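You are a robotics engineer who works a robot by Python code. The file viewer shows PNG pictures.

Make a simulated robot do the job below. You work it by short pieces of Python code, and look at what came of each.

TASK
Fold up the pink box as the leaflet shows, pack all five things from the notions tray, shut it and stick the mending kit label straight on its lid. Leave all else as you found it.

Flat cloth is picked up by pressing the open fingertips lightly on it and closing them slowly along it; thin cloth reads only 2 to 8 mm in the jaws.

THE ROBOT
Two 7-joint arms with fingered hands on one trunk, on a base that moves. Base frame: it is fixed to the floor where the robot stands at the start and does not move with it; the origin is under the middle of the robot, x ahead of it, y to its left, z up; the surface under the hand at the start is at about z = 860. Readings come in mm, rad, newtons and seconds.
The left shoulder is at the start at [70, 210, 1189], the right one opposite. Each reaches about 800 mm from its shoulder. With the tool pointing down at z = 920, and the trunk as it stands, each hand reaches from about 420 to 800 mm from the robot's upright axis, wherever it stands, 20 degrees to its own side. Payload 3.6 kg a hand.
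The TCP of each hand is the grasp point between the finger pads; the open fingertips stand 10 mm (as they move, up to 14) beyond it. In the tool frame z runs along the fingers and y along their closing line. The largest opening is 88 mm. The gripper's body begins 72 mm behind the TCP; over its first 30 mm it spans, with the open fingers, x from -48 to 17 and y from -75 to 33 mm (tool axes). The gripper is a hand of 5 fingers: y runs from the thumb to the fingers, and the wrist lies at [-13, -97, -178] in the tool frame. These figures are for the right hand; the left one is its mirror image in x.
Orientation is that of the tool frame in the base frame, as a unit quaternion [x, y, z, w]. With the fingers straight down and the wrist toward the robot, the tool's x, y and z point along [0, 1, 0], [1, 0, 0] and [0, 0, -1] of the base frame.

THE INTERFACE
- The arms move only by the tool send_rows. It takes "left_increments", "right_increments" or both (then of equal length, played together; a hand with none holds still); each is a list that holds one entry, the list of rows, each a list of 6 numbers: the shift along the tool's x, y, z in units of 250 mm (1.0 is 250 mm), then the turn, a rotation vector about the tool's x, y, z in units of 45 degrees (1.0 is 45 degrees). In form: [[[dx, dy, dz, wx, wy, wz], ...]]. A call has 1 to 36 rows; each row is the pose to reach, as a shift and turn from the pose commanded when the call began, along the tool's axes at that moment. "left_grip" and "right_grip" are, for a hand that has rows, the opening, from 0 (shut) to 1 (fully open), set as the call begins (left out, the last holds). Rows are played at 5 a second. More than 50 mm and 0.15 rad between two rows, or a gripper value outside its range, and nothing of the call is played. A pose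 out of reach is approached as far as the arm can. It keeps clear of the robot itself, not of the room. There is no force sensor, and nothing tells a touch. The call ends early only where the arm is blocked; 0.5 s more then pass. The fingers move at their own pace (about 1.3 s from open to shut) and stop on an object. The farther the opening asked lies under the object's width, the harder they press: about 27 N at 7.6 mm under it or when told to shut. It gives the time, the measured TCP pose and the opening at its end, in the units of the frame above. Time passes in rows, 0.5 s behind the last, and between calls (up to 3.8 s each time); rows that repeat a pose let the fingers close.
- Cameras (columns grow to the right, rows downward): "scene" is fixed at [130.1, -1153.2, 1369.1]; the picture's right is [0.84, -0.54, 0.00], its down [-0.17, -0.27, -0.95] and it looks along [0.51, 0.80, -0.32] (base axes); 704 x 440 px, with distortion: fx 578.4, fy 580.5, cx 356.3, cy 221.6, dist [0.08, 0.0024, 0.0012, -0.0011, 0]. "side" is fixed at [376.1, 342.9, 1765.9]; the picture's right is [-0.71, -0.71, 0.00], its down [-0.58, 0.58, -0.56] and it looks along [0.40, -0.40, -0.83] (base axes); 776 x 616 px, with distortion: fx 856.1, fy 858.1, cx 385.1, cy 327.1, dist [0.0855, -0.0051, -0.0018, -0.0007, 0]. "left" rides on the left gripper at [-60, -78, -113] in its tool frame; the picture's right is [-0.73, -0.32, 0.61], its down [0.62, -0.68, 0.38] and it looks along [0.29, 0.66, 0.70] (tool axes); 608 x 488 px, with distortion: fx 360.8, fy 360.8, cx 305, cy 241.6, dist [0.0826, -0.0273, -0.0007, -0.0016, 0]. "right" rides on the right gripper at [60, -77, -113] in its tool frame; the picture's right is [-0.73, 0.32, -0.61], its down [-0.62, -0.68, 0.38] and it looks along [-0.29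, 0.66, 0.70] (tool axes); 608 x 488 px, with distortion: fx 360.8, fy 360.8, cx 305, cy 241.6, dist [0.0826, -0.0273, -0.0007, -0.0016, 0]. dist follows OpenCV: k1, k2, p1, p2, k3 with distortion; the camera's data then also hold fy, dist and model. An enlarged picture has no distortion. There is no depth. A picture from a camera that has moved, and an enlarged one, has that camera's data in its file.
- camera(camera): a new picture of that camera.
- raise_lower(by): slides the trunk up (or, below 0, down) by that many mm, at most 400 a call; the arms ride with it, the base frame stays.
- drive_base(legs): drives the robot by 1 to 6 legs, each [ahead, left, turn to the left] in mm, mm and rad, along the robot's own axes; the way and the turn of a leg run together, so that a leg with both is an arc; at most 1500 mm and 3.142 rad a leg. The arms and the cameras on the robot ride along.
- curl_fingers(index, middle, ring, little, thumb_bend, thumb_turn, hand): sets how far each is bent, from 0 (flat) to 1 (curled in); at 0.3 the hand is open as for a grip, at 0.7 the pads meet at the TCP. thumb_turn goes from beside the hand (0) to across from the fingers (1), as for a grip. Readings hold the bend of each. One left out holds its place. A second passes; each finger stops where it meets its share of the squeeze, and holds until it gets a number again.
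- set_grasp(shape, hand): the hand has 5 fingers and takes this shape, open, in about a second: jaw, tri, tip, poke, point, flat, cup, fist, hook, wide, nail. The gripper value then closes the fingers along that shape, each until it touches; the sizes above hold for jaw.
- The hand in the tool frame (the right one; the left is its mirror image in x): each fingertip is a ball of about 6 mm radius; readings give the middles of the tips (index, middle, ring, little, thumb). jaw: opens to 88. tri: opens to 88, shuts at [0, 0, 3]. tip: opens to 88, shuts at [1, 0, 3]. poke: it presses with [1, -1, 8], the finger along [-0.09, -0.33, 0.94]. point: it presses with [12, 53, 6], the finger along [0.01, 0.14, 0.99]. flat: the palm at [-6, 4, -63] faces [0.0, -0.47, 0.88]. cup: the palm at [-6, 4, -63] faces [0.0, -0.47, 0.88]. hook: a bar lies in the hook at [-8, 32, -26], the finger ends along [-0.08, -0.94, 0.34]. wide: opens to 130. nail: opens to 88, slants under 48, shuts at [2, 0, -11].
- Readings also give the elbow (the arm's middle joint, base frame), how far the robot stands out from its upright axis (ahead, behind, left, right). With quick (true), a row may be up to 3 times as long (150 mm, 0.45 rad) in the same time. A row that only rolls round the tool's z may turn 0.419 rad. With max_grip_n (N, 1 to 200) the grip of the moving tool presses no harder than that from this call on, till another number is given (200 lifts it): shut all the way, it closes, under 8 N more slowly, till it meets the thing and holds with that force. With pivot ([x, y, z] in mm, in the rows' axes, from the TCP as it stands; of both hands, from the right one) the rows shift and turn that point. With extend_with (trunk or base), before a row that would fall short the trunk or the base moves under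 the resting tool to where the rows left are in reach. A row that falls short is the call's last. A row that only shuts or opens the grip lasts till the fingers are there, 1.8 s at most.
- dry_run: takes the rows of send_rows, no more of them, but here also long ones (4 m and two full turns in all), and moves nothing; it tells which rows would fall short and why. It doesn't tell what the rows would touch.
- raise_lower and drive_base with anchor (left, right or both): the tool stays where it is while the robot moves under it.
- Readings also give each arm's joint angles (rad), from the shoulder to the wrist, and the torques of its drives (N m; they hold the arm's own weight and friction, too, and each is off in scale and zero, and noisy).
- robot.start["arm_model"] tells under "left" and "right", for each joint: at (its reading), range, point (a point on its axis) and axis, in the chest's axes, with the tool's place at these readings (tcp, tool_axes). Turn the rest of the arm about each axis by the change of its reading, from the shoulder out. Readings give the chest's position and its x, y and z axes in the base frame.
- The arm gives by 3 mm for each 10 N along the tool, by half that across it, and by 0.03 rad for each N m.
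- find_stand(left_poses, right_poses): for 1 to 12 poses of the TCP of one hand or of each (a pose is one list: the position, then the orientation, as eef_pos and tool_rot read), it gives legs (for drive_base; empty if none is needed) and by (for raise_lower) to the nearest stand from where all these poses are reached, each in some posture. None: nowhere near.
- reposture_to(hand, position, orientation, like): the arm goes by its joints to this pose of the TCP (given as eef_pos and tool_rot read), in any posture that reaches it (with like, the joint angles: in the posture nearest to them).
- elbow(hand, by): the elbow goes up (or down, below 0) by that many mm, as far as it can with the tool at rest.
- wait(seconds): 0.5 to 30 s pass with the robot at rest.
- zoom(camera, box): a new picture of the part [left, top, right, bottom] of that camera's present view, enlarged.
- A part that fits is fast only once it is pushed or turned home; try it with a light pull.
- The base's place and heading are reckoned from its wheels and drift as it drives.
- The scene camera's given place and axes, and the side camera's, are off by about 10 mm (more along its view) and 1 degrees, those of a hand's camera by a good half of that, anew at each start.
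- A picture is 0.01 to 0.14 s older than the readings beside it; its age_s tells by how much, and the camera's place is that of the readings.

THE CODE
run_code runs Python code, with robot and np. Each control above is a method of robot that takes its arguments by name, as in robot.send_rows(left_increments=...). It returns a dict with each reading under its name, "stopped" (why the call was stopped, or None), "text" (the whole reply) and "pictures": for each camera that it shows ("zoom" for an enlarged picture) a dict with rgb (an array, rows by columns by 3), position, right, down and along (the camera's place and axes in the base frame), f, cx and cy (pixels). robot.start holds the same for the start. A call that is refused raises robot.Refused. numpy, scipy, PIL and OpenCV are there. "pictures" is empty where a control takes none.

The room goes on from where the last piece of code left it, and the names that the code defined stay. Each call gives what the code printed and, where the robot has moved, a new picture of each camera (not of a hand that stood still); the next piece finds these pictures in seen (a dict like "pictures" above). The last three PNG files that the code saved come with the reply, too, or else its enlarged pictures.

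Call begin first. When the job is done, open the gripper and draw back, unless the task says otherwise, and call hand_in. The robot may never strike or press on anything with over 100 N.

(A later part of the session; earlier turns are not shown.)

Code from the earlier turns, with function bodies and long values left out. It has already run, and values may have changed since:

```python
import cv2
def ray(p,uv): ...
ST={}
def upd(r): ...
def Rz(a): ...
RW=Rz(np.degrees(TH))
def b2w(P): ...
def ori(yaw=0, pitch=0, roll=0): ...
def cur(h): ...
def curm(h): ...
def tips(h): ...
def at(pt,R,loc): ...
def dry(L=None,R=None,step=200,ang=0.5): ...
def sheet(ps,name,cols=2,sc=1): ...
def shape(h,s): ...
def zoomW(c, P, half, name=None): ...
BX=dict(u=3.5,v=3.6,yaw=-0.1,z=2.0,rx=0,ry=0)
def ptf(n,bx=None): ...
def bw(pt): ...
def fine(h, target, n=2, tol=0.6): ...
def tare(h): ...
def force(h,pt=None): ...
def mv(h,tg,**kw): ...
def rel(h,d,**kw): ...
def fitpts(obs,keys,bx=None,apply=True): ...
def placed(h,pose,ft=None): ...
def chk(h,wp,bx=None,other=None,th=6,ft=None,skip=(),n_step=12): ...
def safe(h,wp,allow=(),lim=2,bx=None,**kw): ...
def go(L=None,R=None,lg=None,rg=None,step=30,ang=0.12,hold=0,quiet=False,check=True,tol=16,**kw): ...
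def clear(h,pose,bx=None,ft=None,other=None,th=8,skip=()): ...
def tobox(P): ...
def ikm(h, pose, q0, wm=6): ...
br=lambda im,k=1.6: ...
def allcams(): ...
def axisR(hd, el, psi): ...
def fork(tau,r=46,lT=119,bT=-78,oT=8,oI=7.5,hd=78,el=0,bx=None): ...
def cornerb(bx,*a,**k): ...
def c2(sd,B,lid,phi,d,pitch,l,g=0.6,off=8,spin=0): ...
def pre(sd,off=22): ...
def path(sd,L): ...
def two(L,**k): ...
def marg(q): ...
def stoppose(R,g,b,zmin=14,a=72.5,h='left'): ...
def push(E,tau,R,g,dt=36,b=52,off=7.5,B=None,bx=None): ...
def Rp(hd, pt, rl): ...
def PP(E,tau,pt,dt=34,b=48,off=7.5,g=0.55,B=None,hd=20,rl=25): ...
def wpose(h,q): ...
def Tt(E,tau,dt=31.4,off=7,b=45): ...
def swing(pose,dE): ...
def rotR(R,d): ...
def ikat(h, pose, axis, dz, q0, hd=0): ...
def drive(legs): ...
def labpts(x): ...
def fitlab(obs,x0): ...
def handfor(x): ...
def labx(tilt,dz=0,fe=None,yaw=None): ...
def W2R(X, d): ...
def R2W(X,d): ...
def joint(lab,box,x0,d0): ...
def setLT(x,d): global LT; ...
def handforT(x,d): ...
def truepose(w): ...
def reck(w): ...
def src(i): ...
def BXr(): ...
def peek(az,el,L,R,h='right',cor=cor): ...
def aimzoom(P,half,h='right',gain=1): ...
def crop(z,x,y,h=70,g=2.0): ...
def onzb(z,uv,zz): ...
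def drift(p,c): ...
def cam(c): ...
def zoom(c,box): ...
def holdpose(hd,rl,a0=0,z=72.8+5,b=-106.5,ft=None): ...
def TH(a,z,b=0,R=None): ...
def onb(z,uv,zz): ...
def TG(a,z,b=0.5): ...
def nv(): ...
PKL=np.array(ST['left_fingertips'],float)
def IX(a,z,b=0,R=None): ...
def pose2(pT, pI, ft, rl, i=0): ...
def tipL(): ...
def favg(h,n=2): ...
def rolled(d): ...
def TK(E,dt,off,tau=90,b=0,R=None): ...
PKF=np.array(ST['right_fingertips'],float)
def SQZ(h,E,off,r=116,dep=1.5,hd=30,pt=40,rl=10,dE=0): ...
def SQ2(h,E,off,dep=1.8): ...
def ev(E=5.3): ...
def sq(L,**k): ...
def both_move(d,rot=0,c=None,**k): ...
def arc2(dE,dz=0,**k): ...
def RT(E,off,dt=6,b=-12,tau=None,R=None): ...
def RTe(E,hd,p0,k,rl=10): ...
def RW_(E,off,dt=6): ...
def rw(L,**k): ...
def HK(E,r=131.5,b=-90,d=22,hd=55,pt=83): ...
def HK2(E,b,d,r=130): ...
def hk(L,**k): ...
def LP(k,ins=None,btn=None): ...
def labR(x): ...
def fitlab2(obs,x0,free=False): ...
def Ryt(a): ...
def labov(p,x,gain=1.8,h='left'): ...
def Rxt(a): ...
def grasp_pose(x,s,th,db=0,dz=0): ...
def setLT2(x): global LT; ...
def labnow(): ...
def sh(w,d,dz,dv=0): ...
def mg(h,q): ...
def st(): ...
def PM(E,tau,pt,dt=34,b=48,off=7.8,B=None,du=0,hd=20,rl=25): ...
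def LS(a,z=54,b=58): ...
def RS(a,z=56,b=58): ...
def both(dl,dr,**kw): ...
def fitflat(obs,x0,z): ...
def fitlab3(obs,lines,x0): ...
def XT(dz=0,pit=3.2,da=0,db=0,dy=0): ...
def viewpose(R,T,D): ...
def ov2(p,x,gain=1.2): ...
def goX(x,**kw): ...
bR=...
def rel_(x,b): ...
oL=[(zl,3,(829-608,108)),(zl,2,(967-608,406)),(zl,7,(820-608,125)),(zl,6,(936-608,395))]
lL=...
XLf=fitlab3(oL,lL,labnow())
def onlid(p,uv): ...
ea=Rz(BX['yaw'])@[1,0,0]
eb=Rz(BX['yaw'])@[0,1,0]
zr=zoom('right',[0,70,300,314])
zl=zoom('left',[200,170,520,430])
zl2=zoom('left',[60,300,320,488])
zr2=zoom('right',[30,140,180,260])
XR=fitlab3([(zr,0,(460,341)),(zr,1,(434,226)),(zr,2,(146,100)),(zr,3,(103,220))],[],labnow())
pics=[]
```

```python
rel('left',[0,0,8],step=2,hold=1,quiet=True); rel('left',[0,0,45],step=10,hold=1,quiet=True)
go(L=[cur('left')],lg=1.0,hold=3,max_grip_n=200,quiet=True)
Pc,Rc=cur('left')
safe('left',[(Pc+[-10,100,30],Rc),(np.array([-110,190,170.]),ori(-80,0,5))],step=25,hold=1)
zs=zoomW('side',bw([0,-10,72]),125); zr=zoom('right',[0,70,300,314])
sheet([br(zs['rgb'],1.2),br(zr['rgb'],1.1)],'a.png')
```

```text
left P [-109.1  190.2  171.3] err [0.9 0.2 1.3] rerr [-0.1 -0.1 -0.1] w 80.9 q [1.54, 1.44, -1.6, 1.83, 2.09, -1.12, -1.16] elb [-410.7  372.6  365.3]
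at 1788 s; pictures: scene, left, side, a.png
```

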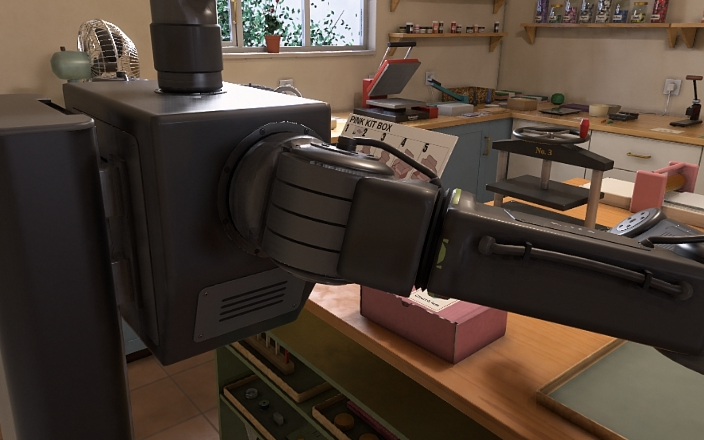

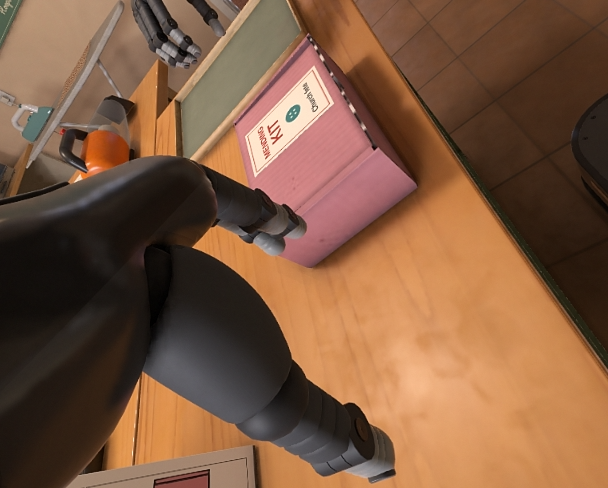

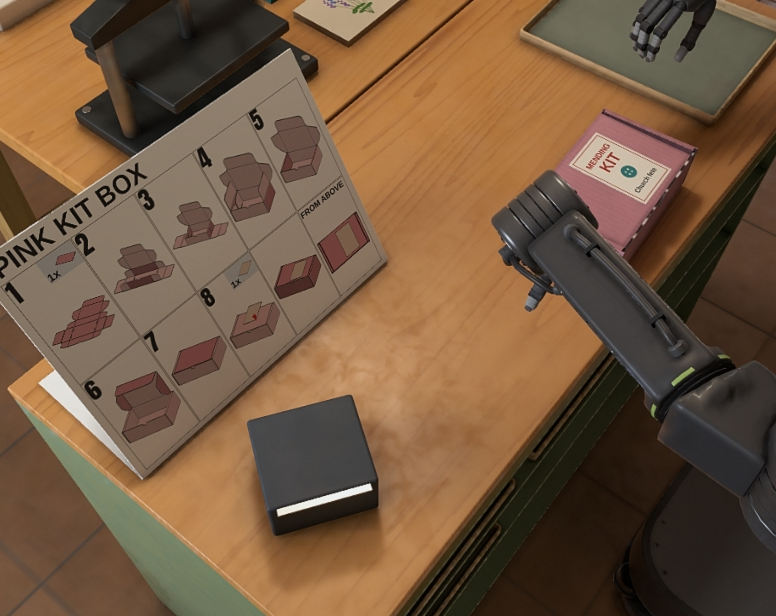

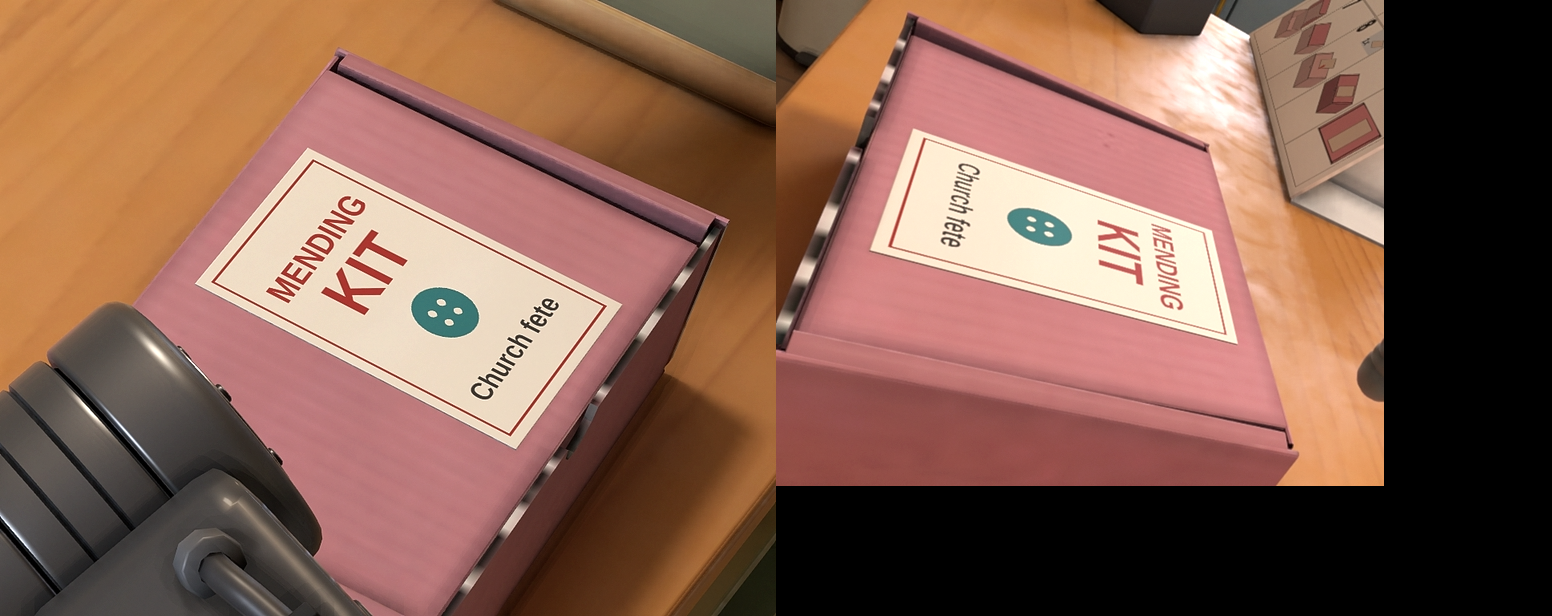

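```python
Lc=np.array([[114.5,-38.3],[114.5,38.3],[0,38.3],[0,-38.3]],np.float32)
def meas_(lab,pts):
    H=cv2.getPerspectiveTransform(np.array(lab,np.float32),Lc)
    return cv2.perspectiveTransform(np.array([pts],np.float32),H)[0].round(1).tolist()
print('side',meas_([(308,148),(195,284),(516,450),(622,304)],[(333,69),(137,301),(697,245),(440,612)]))
print('right',meas_([(1237-776,344),(1211-776,230),(913-776,128),(870-776,251)],[(1286-776,428),(1209-776,152),(913-776,37),(795-776,330)]))
print([onlid(zs,uv).tolist() for uv in [(308,148),(195,284),(516,450),(622,304),(333,69),(137,301),(697,245)]])
print([onlid(zr,uv).tolist() for uv in [(1237-776,344),(1211-776,230),(913-776,128),(870-776,251),(1286-776,428),(1209-776,152),(913-776,37)]])
print(PKL,PKF)
```

```text
side [[125.5, -76.69999694824219], [125.80000305175781, 56.099998474121094], [-8.5, -77.30000305175781], [-10.100000381469727, 109.9000015258789]]
right [[126.5, -77.69999694824219], [124.30000305175781, 118.5999984741211], [-10.300000190734863, 113.4000015258789], [-8.800000190734863, -76.0999984741211]]
[[55.8, -58.1, 73.4], [56.5, 17.9, 73.4], [-58.0, 19.2, 69.4], [-58.3, -57.1, 69.4], [66.4, -96.1, 73.8], [67.9, 35.5, 73.8], [-66.9, -95.6, 69.1]]
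[[56.6, -59.8, 73.5], [57.3, 16.9, 73.5], [-56.4, 16.4, 69.5], [-56.7, -60.3, 69.5], [68.1, -99.0, 73.9], [67.8, 97.9, 73.8], [-66.5, 92.2, 69.2]]
[[ -1.9   0.7   2.5]
 [  8.   -3.2 -38.9]
 [ 21.   -5.6 -45.8]
 [ 31.   -7.3 -52.2]
 [ -5.2  -2.8 -33.8]] [[  2.2   0.2   2.9]
 [ -8.5  -2.8 -39. ]
 [-20.7  -6.1 -45.8]
 [-31.6  -7.8 -52.1]
 [  5.4  -2.7 -33.5]]
at 1788 s; pictures: none, as the robot has not moved
```

```python
shape('left','poke'); mv('left',cur('left'),lg=1.0,hold=3,quiet=True); PKn=np.array(ST['left_fingertips'],float); print(PKn)
def lidz(a): return 69.1+(a+67.4)*(73.8-69.1)/135.4
RPK=ori(-45,20)
def PKP(a,b,h): return at(bw([a,b,0])+[0,0,lidz(a)+0.4+6+h],RPK,PKn[0])
wp=[(PKP(-1,-20,0)[0]+[-30,120,90],RPK),PKP(-1,-20,45),PKP(-1,-20,6)]
print(chk('left',wp,None,other=placed('right',curm('right')),th=15)); t=dry(L=wp+[PKP(45,-48,0),PKP(-48,8,0)],step=60,ang=0.2).split('\n')[0]; print(t)
if 'every row' in t: safe('left',wp,step=20,hold=1); fine('left',wp[-1])
print(tobox(tips('left')[0]).round(1))
zr=zoom('right',[0,70,300,314]); zs=zoomW('side',bw([0,-10,72]),125)
sheet([br(zs['rgb'],1.2),br(zr['rgb'],1.1),br(cam('left')['rgb'],1.2)],'a.png')
```

```text
left poke [0.67, 0.9, 0.92, 0.92, 1.0, 0.93] [[-1.0, 6.4, 4.0], [6.6, -3.1, -35.0], [20.7, -6.5, -42.7], [32.1, -7.4, -47.4], [-10.5, 2.6, -31.9]] 0.0
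[[ -2.3   1.    2.7]
 [  6.9  -2.7 -39.6]
 [ 21.2  -6.1 -46.1]
 [ 32.4  -6.7 -52. ]
 [ -5.2  -3.8 -35.2]]
{'idx-lid': (6.0, 28)}
every row is in reach
left P [-59.7 -86.7  85. ] err [ 1.2 -0.4 -1. ] rerr [ 0.1 -0.1 -0.1] w 0.0 q [1.14, 0.88, -1.57, 2.06, 0.46, -0.59, 0.87] elb [-282.2  288.9  273.2]
[ -2.1 -22.3  84.8]
at 1798 s; pictures: scene, left, side, a.png
```

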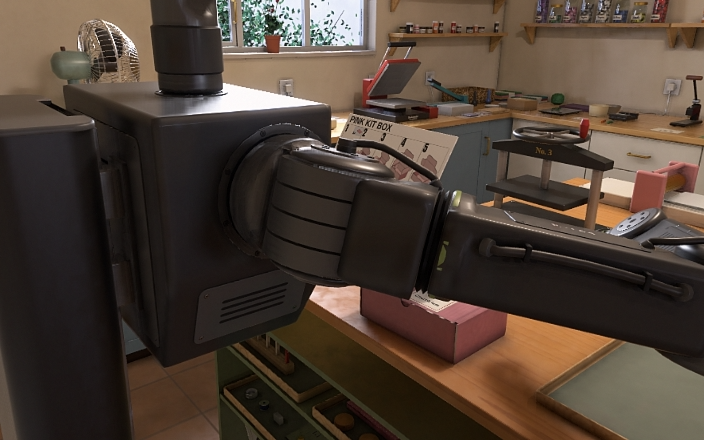

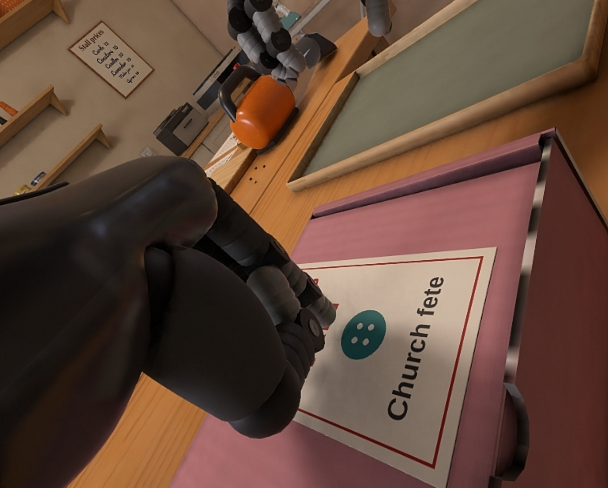

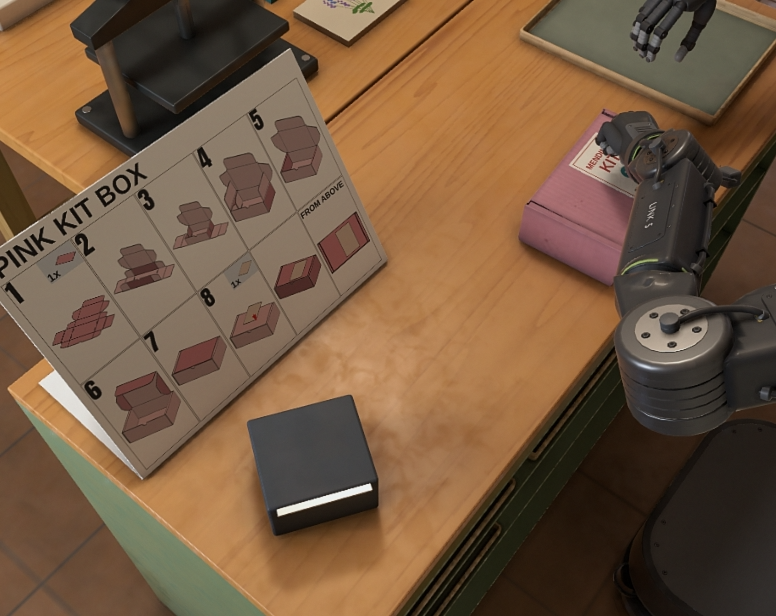

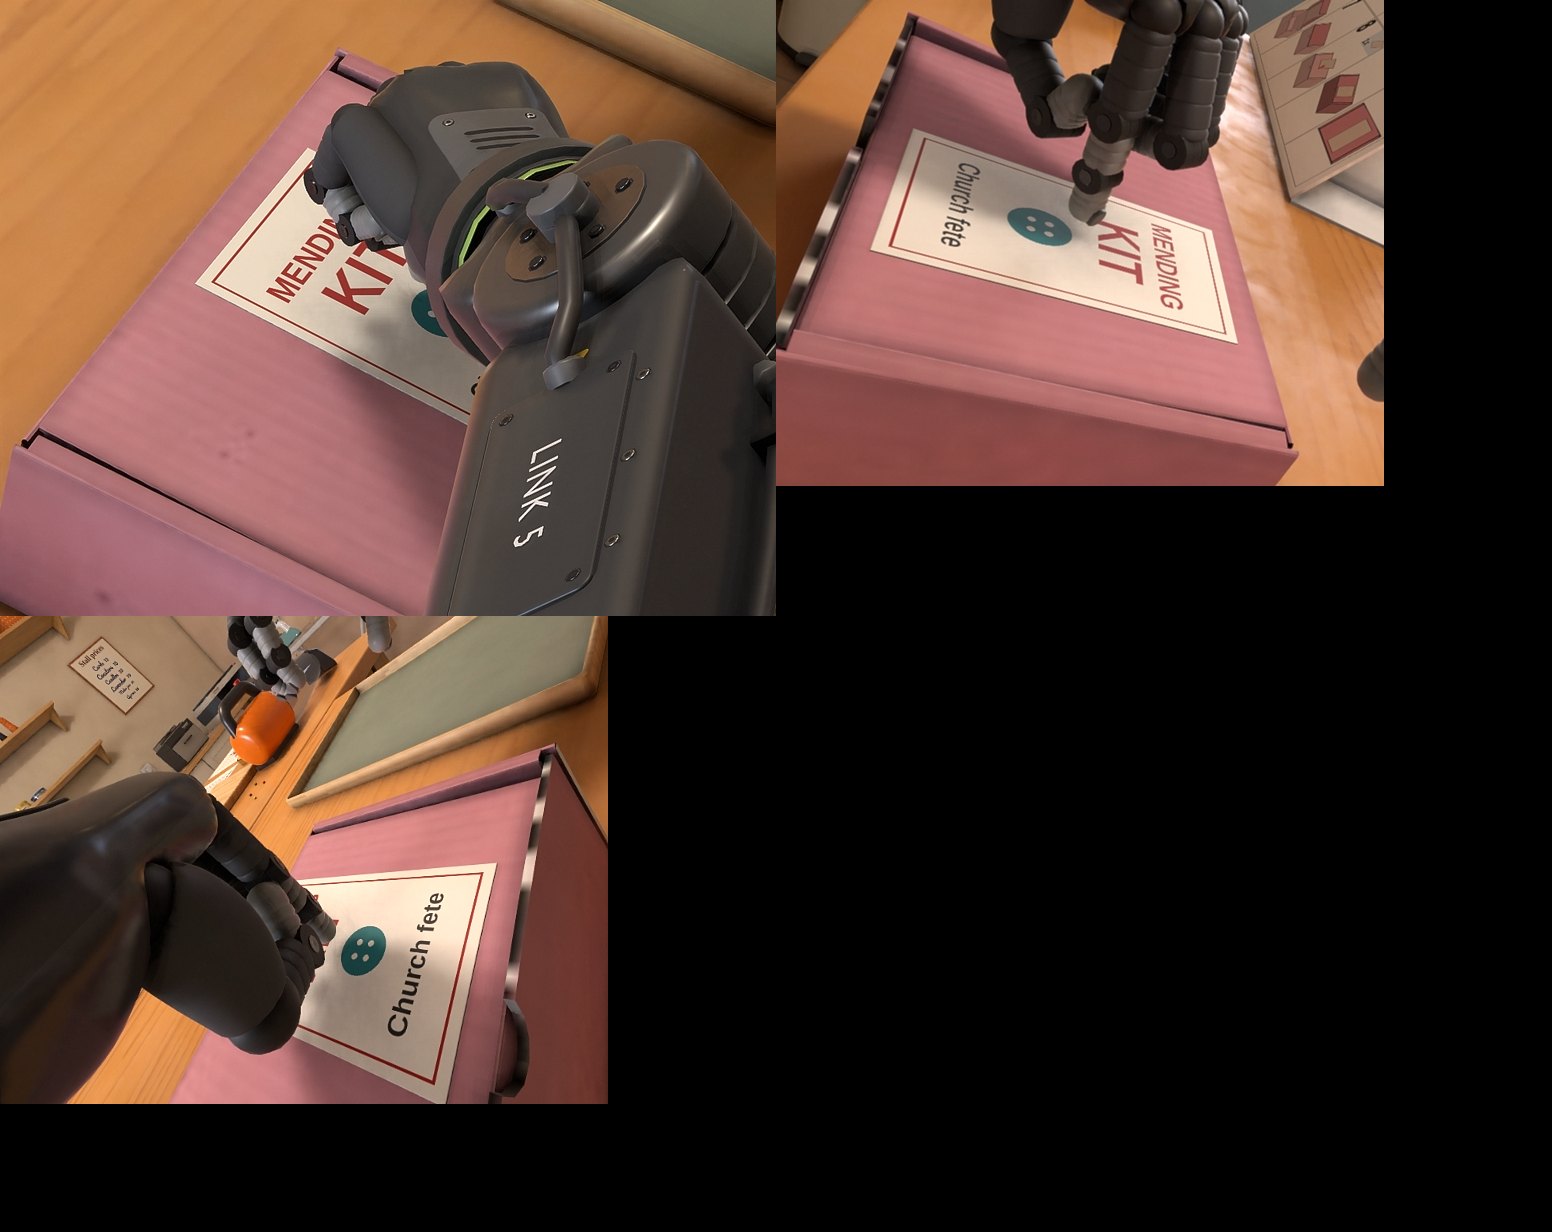

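```python
SP=[(101,245),(137,135),(453,335),(431,232),(300,297)]
def vis():
    z=zoom('right',[0,70,300,314]); im=z['rgb'].astype(float)
    return z,[round(float(im[y-1:y+2,x-1:x+2,1].mean()/im[y-1:y+2,x-1:x+2,0].mean()),2) for x,y in SP]
z,v0=vis(); print(v0, z['rgb'][330,200])
rel('left',[0,0,-3],step=1.5,hold=1,quiet=True); tare('left')
def press(Fmax,n=14,dz=0.5):
    for k in range(n):
        rel('left',[0,0,-dz],hold=0,quiet=True); f=favg('left',2); z,v=vis()
        print(f.round(1),tobox(tips('left')[0]).round(1),v)
        if min(a-b for a,b in zip(v,v0))<-0.15:
            rel('left',[0,0,2],hold=0,quiet=True); print('label sinks: backed off'); return z,False
        if f[2]>Fmax: break
    return z,True
z,ok=press(2.5)
sheet([br(z['rgb'],1.1),br(zoom('left',[270,170,590,488])['rgb'],1.3)],'a.png')
```

```text
[0.89, 0.88, 0.9, 0.91, 0.88] [182 113 111]
[ 0.9 -1.  -0.7] [ -1.8 -21.2  80.1] [0.89, 0.88, 0.9, 0.91, 0.89]
[ 1.1 -1.  -1.1] [ -2.3 -21.4  79.6] [0.88, 0.88, 0.93, 0.94, 0.9]
[ 1.3 -1.4 -1. ] [ -0.7 -21.7  79.8] [0.88, 0.88, 0.9, 0.92, 0.89]
[ 1.5 -1.8 -1.2] [ -1.1 -21.3  78.7] [0.88, 0.88, 0.9, 0.91, 0.89]
[ 1.2 -1.3 -0.8] [ -2.3 -21.1  78.4] [0.89, 0.88, 0.92, 0.94, 0.9]
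[ 1.6 -1.9 -1.2] [ -1.3 -20.4  78.3] [0.88, 0.88, 0.93, 0.94, 0.9]
[ 1.3 -1.3 -1.3] [ -1.3 -20.4  78.4] [0.88, 0.88, 0.91, 0.92, 0.89]
[ 1.2 -0.8 -0.8] [ -1.6 -21.8  76.3] [0.88, 0.88, 0.91, 0.91, 0.88]
[ 1.4 -1.5 -1.3] [ -1.7 -21.8  76.2] [0.88, 0.88, 0.92, 0.93, 0.89]
[ 1.  -1.  -1.1] [ -0.4 -21.3  76.3] [0.88, 0.88, 0.9, 0.91, 0.89]
[ 1.5 -1.2 -1.1] [ -0.9 -21.5  75.9] [0.89, 0.87, 0.91, 0.91, 0.89]
[ 1.8 -2.3 -1.1] [ -1.3 -21.5  75.3] [0.89, 0.87, 0.91, 0.93, 0.89]
[ 1.7 -1.9 -1.2] [ -1.3 -21.5  75.3] [0.88, 0.87, 0.9, 0.91, 0.89]
[ 1.6 -2.9  1.4] [ -1.3 -21.3  75.1] [0.88, 0.85, 0.93, 0.94, 0.9]
at 1812 s; pictures: scene, left, side, a.png
```

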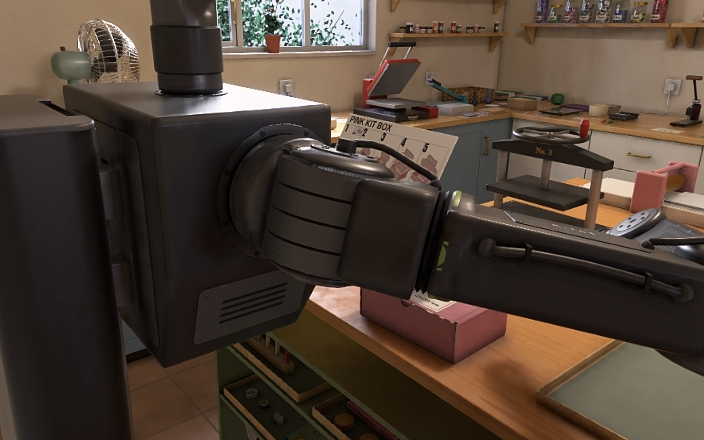

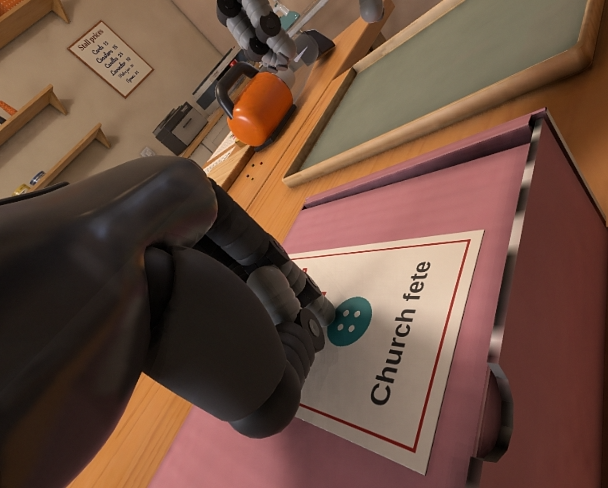

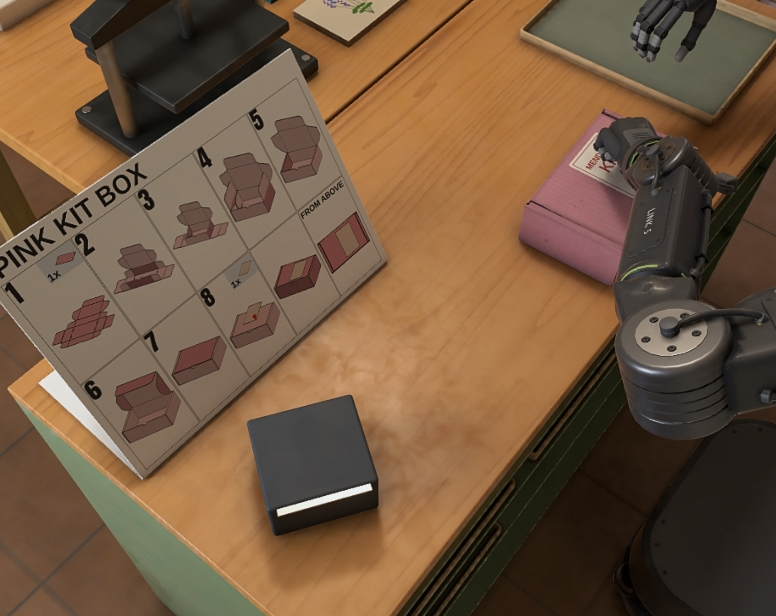

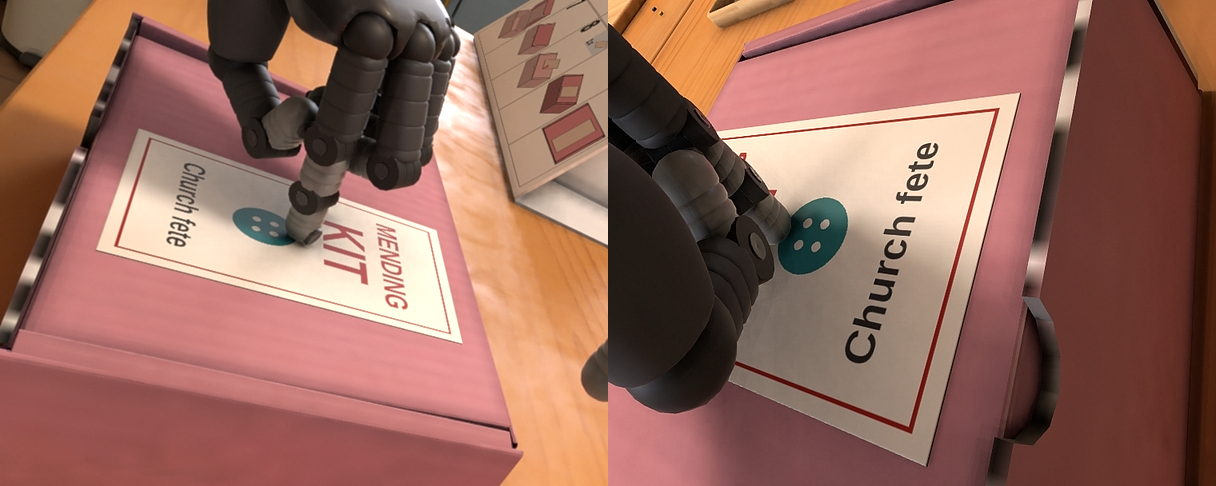

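```python
z,ok=press(7,n=10,dz=0.4)
if ok: upd(robot.wait(seconds=3.0)); z,v=vis(); print(v,force('left').round(1))
sheet([br(z['rgb'],1.1),br(zoom('left',[270,170,590,488])['rgb'],1.3)],'a.png')
```

```text
[ 0.1 -1.4  2.8] [ -1.4 -19.5  76.6] [0.89, 0.85, 0.95, 0.96, 0.92]
[ 1.4 -2.7  3.9] [ -0.8 -20.   76. ] [0.88, 0.83, 0.9, 0.9, 0.89]
[ 1.3 -2.6  4.1] [ -0.8 -20.   76. ] [0.88, 0.83, 0.9, 0.9, 0.88]
[ 1.7 -3.   5.8] [ -1.1 -20.   76.6] [0.88, 0.84, 0.93, 0.93, 0.9]
[ 1.1 -2.6  6.2] [ -1.1 -20.   76.6] [0.88, 0.83, 0.9, 0.91, 0.88]
[ 2.6 -1.5  6.4] [ -0.9 -20.   75.9] [0.88, 0.83, 0.9, 0.9, 0.86]
[ 2.5 -0.6  6.7] [ -1.  -20.   75.3] [0.89, 0.86, 0.9, 0.91, 0.88]
[ 3.5 -1.4  6.2] [ -0.9 -20.1  75.3] [0.88, 0.87, 0.91, 0.9, 0.88]
[ 3.1 -3.6  8. ] [ -1.2 -20.1  73. ] [0.88, 0.78, 0.91, 0.93, 0.87]
[0.88, 0.85, 0.9, 0.91, 0.87] [ 3.2 -2.4  8.7]
at 1823 s; pictures: scene, side, a.png
```

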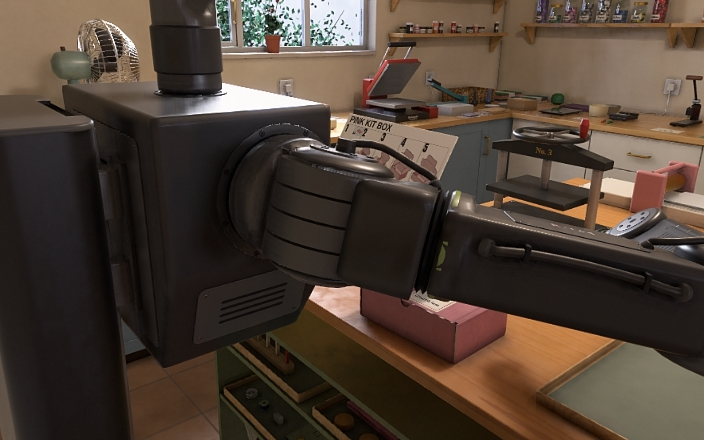

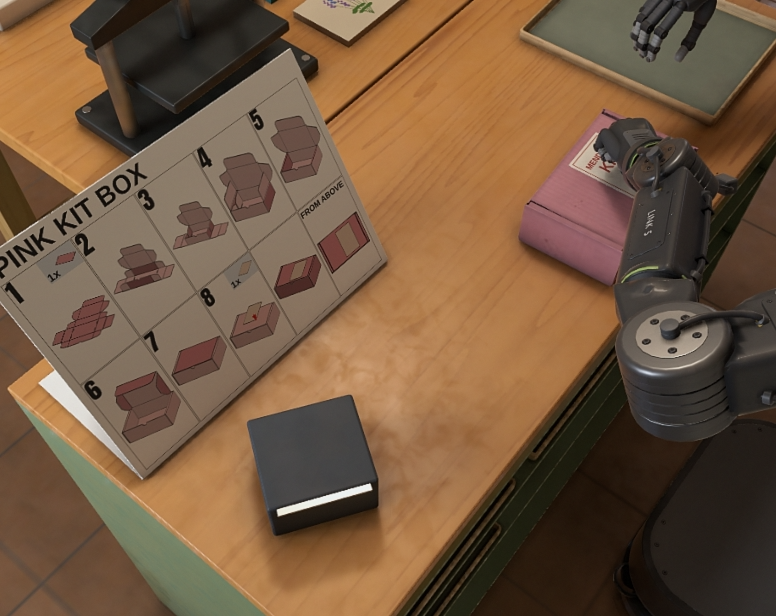

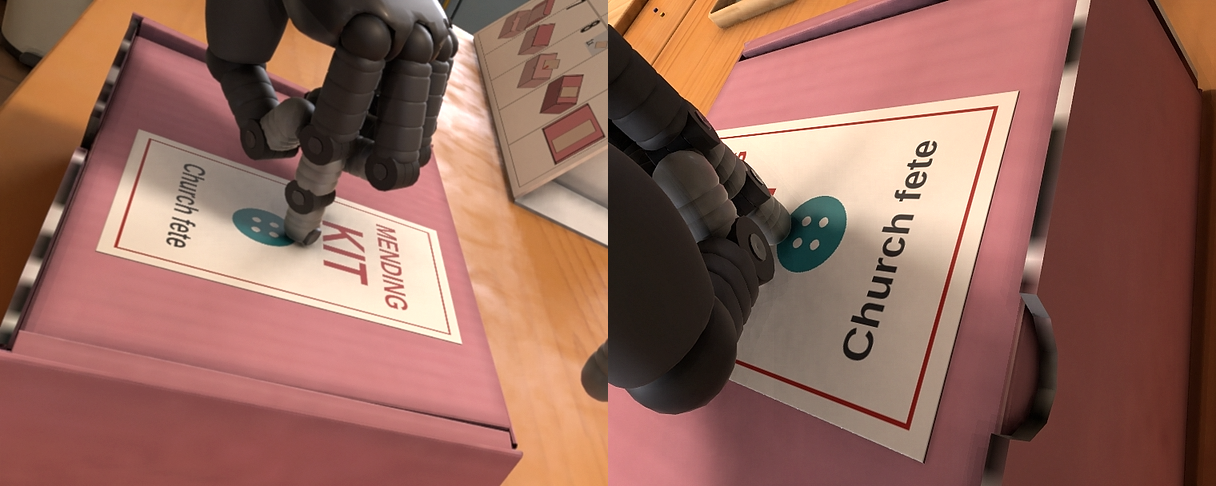

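```python
zc=cur('left')[0][2]-PKP(-1,-20,0)[0][2]; print('cmd depth at 9.5 N',zc)
rel('left',[0,0,10],step=3,hold=0,quiet=True)
def dab(a,b,Fmax=6):
    go(L=[PKP(a,b,zc+11),PKP(a,b,zc+6)],step=12,hold=1,quiet=True); tare('left')
    go(L=[PKP(a,b,zc+3.5)],hold=0,quiet=True)
    for k in range(8):
        rel('left',[0,0,-0.7],hold=0,quiet=True); f=force('left'); z,v=vis()
        if sum(1 for x,y in zip(v,v0) if x-y<-0.2 and x<0.7 and x>0.5)>=2:
            rel('left',[0,0,3],hold=0,quiet=True); print('sinks?',v); return z,False
        if f[2]>Fmax: break
    upd(robot.wait(seconds=1.0)); z,v=vis(); print(a,b,k,force('left').round(1),tobox(tips('left')[0]).round(1),v)
    go(L=[PKP(a,b,zc+11)],step=4,hold=0,quiet=True); return z,True
pics=[]
for a,b in ((42,-44),(42,4),(-44,4),(-44,-44)):
    z,ok=dab(a,b); pics.append(br(z['rgb'],1.1))
    if not ok: break
sheet(pics,'a.png')
```

```text
cmd depth at 9.5 N -7.010423169898829
42 -44 2 [-0.4 -0.9  6.5] [ 41.2 -43.1  78.2] [0.89, 0.83, 0.9, 0.91, 0.87]
42 4 3 [ 0.  -0.8  6.3] [42.4  2.8 76.1] [0.88, 0.83, 0.9, 0.91, 0.87]
-44 4 1 [ 0.  -0.5  7.2] [-41.7   2.   71.9] [0.88, 0.88, 0.91, 0.91, 0.9]
-44 -44 2 [ 1.5 -2.9  5.7] [-44.  -43.8  72.4] [0.88, 0.82, 0.9, 0.9, 0.88]
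at 1847 s; pictures: scene, left, side, a.png
```

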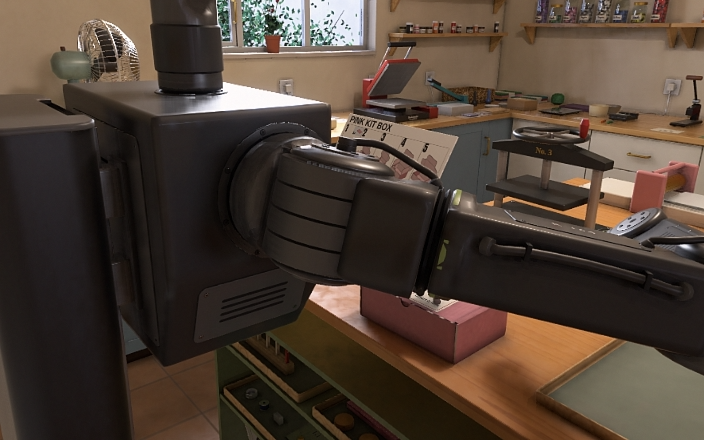

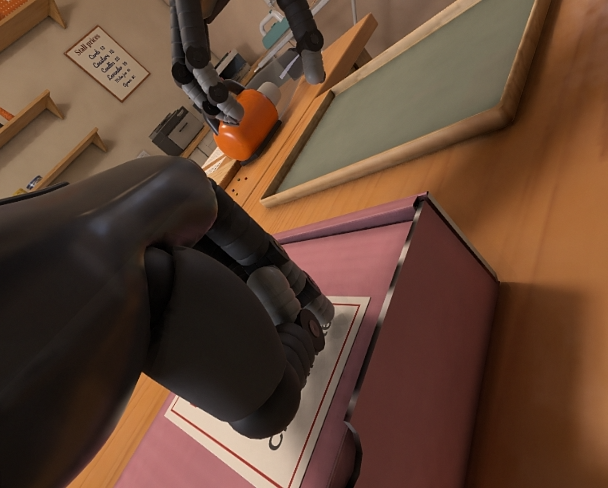

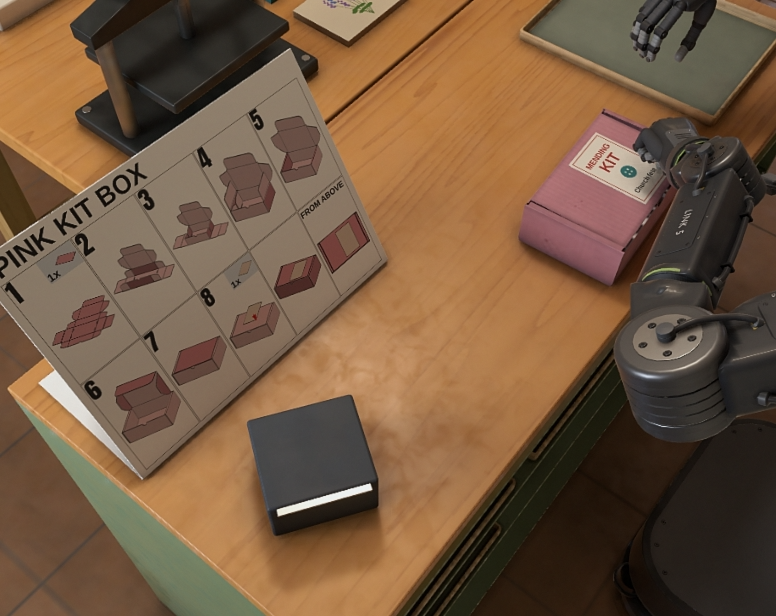

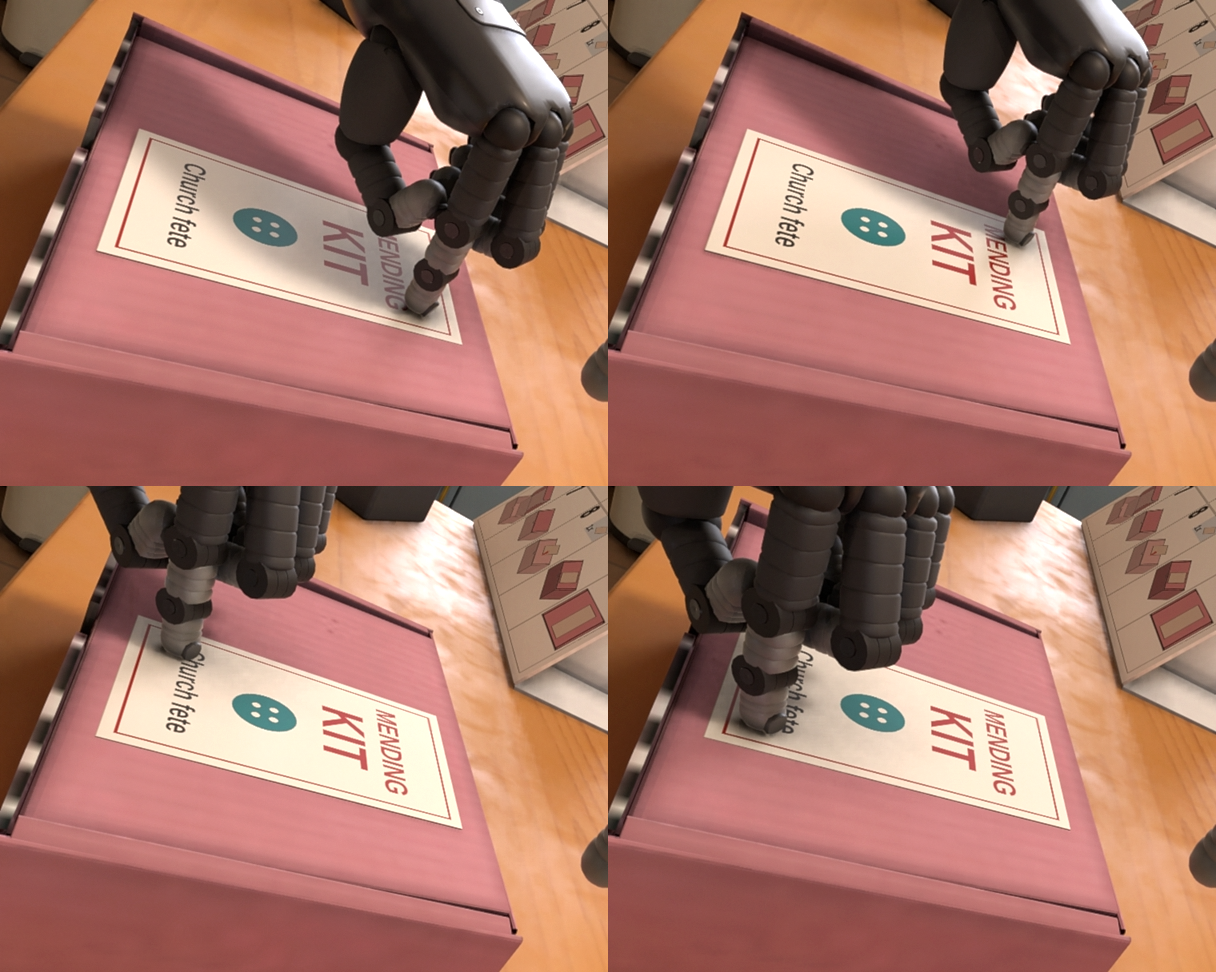

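```python
go(L=[PKP(-1,-15,zc+14)],step=12,hold=0,quiet=True)
FR=np.array(ST['right_fingertips'],float); q0=np.array(ST['right_joint angles']); SLh=placed('left',curm('left'))
for hd,pt,rl in ((62,22,10),(62,35,10),(50,30,15),(35,20,25),(20,10,30),(10,0,35),(30,10,30)):
    R=Rp(hd,pt,rl); T=(FR@R.T)@Rz(BX['yaw']); i=T[:,1].argmax()
    for ii in {i,4}:
        w=at(bw([0,-117,0])+[0,0,45],R,FR[ii]); q,e=ikm('right',w,q0)
        print(hd,pt,rl,ii,mg('right',q),round(e,1),tobox(w[0]+FR@w[1].T)[[0,2,4]].round().tolist(),clear('right',w,ft=FR,th=8,other=SLh))
```

```text
62 22 10 0 0.71 0.0 [[-0.0, -117.0, 45.0], [26.0, -128.0, 45.0], [-22.0, -170.0, 23.0]] ['idx-eFR 8', 'idx-eBR 0', 'mid-eBR 5', 'idx-sR 1', 'mid-sR 6', 'idx-iR 7']
62 22 10 4 0.74 0.0 [[22.0, -64.0, 67.0], [48.0, -75.0, 67.0], [-0.0, -117.0, 45.0]] ['lit-B -0', 'idx-lid -4', 'mid-lid -6', 'ring-lid -3', 'lit-lid -6', 'thumb-eFR 7', 'lit-eBR 1', 'thumb-eBR -0', 'lit-sR 1', 'thumb-sR 0', 'lit-tR -5', 'lit-iR -5', 'thumb-iR 7', 'lit-dR -3']
62 35 10 0 0.62 0.0 [[-0.0, -117.0, 45.0], [26.0, -128.0, 45.0], [-19.0, -164.0, 11.0]] ['idx-eFR 8', 'idx-eBR 0', 'mid-eBR 5', 'idx-sR 1', 'mid-sR 6', 'idx-iR 7', 'thumb-table 4']
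62 35 10 4 0.71 0.0 [[19.0, -70.0, 79.0], [45.0, -81.0, 79.0], [-0.0, -117.0, 45.0]] ['idx-lid 1', 'mid-lid -1', 'ring-lid -0', 'lit-lid 5', 'thumb-eFR 7', 'lit-eBR 7', 'thumb-eBR -0', 'lit-sR 4', 'thumb-sR 0', 'lit-tR 3', 'lit-iR 3', 'thumb-iR 7', 'lit-dR 5']
50 30 15 0 0.82 0.0 [[-0.0, -117.0, 45.0], [24.0, -132.0, 43.0], [-30.0, -161.0, 15.0]] ['idx-eFR 8', 'idx-eBR 0', 'mid-eBR 7', 'idx-sR 1', 'idx-iR 7']
50 30 15 4 0.86 0.0 [[30.0, -73.0, 75.0], [54.0, -88.0, 73.0], [-0.0, -117.0, 45.0]] ['ring-B 6', 'lit-B -1', 'idx-lid -3', 'mid-lid -6', 'ring-lid -7', 'lit-lid -0', 'thumb-eFR 7', 'lit-eBR 1', 'thumb-eBR -0', 'lit-sR -2', 'thumb-sR 0', 'ring-tR 7', 'lit-tR -2', 'ring-iR 7', 'lit-iR -2', 'thumb-iR 7', 'mid-dR 6', 'ring-dR 1', 'lit-dR -0']
35 20 25 0 0.72 0.0 [[-0.0, -117.0, 45.0], [19.0, -136.0, 38.0], [-44.0, -154.0, 24.0]] ['idx-eFR 8', 'idx-eBR 0', 'idx-sR 1', 'idx-iR 7']
35 20 25 4 0.84 0.0 [[44.0, -80.0, 66.0], [63.0, -99.0, 59.0], [0.0, -117.0, 45.0]] ['mid-B 8', 'ring-B -3', 'lit-B 2', 'idx-lid -5', 'mid-lid -6', 'ring-lid 5', 'thumb-eFR 7', 'mid-eBR 4', 'ring-eBR -2', 'lit-eBR 2', 'thumb-eBR -0', 'mid-sR 6', 'ring-sR 1', 'lit-sR -3', 'thumb-sR 0', 'mid-tR 1', 'ring-tR 1', 'lit-tR 5', 'mid-iR 0', 'ring-iR -5', 'lit-iR 5', 'thumb-iR 7', 'idx-dR 5', 'mid-dR -6', 'ring-dR -5']
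20 10 30 0 0.6 0.0 [[0.0, -117.0, 45.0], [13.0, -140.0, 35.0], [-54.0, -142.0, 33.0]] ['idx-eFR 8', 'idx-eBR 0', 'idx-sR 1', 'idx-iR 7']
20 10 30 4 0.79 0.0 [[54.0, -92.0, 57.0], [67.0, -115.0, 46.0], [0.0, -117.0, 45.0]] ['idx-B 4', 'mid-B 1', 'ring-B 2', 'idx-lid -3', 'thumb-eFR 7', 'idx-eBR -2', 'mid-eBR -7', 'ring-eBR 2', 'thumb-eBR -0', 'idx-sR -0', 'mid-sR -7', 'ring-sR -2', 'thumb-sR 0', 'idx-tR -7', 'mid-tR 5', 'idx-iR -7', 'mid-iR -7', 'ring-iR 5', 'thumb-iR 7', 'idx-dR -7', 'mid-dR 0']
10 0 35 0 0.57 0.0 [[-0.0, -117.0, 45.0], [6.0, -141.0, 32.0], [-59.0, -133.0, 43.0]] ['idx-eFR 8', 'idx-eBR 0', 'idx-sR 1', 'idx-iR 7']
10 0 35 4 0.03 0.0 [[59.0, -101.0, 47.0], [66.0, -126.0, 33.0], [-0.0, -117.0, 45.0]] ['idx-B 0', 'mid-B 3', 'thumb-eFR 7', 'idx-eBR -6', 'mid-eBR -1', 'thumb-eBR -0', 'idx-sR -6', 'mid-sR -4', 'thumb-sR 0', 'idx-tR 2', 'idx-iR -7', 'mid-iR 3', 'thumb-iR 7', 'idx-dR -0']
30 10 30 0 0.71 0.0 [[-0.0, -117.0, 45.0], [16.0, -138.0, 35.0], [-49.0, -152.0, 33.0]] ['idx-eFR 8', 'idx-eBR 0', 'idx-sR 1', 'idx-iR 7']
30 10 30 4 0.84 0.0 [[49.0, -82.0, 57.0], [66.0, -103.0, 46.0], [-0.0, -117.0, 45.0]] ['idx-B 8', 'mid-B 3', 'ring-B -5', 'lit-B 7', 'idx-lid -7', 'mid-lid 5', 'thumb-eFR 7', 'idx-eBR 7', 'mid-eBR 0', 'ring-eBR -6', 'lit-eBR 7', 'thumb-eBR -0', 'mid-sR -0', 'ring-sR -3', 'lit-sR 2', 'thumb-sR 0', 'idx-tR 3', 'mid-tR -0', 'ring-tR -1', 'idx-iR 3', 'mid-iR -3', 'ring-iR -7', 'thumb-iR 7', 'idx-dR -3', 'mid-dR -7', 'ring-dR 4']
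at 1849 s; pictures: scene, left, side
```

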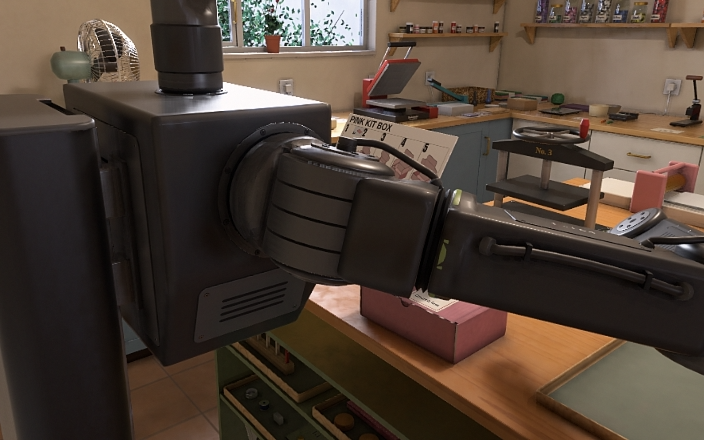

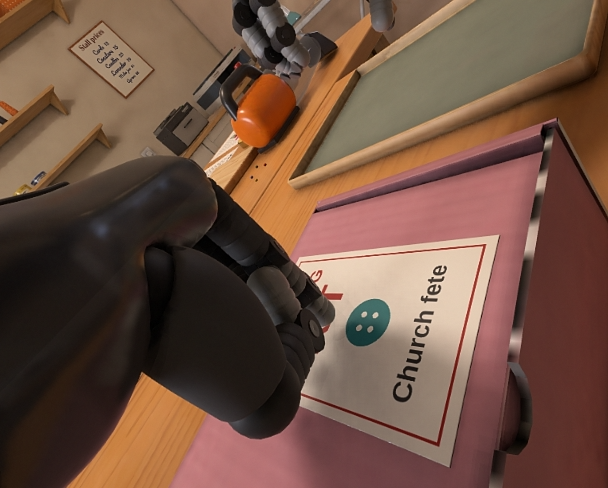

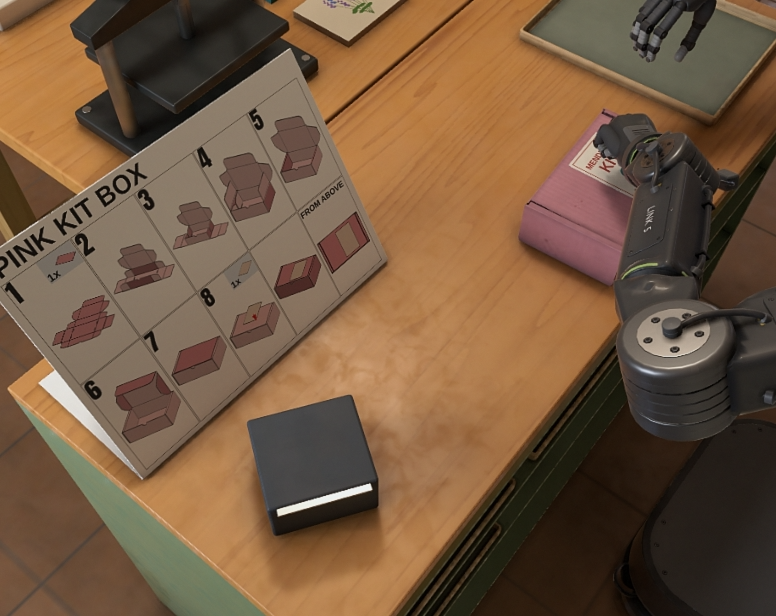

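```python
R=Rp(62,14,5)
def RSt(b,z=48): return at(bw([0,b,0])+[0,0,z],R,FR[0])
safe('right',[RSt(-150,90),RSt(-128),RSt(-121)],step=15,hold=1,quiet=True); fine('right',RSt(-121)); rel('right',eb*4.5,step=1.5,hold=1,quiet=True)
print(tobox(tips('right')[0]).round(1))
go(L=[PKP(-1,-8,zc+8)],step=6,hold=1,quiet=True); tare('left'); tare('right')
rel('left',[0,0,-3],hold=0,quiet=True)
for k in range(8):
    rel('left',[0,0,-0.5],hold=0,quiet=True); f=favg('left')
    if f[2]>2.5: break
print(f.round(1))
A=[zoom('right',[0,30,330,300]),zoomW('side',bw([20,-10,72]),80)]
for k in range(5):
    rel('left',-eb*1.6,hold=0,quiet=True); print(force('left').round(1),force('right').round(1),tobox(tips('left')[0]).round(1))
B=[zoom('right',[0,30,330,300]),zoomW('side',bw([20,-10,72]),80)]
rel('left',[0,0,12],step=3,hold=0,quiet=True)
def dif(a,b): return np.clip(128+(b['rgb'].astype(int)-a['rgb'].astype(int))*2,0,255).astype(np.uint8)
sheet([A[0],B[0],dif(A[0],B[0]),dif(A[1],B[1])],'a.png')
```

```text
[  -0.5 -115.    49.8]
[-2.3  1.2  5.4]
[-0.7  2.5  5.1] [ 0.6  1.1 -1.1] [  1.4 -11.4  75.8]
[0.  3.4 6.4] [-0.4 -0.4  0.3] [  0.3 -12.1  73.5]
[0.8 2.7 6.3] [-1.  -1.   0.8] [  1.1 -12.6  74.2]
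[-0.3  3.7  7. ] [-0.9 -0.8  0.5] [ -0.8 -12.6  74. ]
[-0.8  3.8  6.6] [-0.2 -0.4  0.1] [ -1.1 -14.4  74.7]
at 1863 s; pictures: scene, right, side, a.png
```

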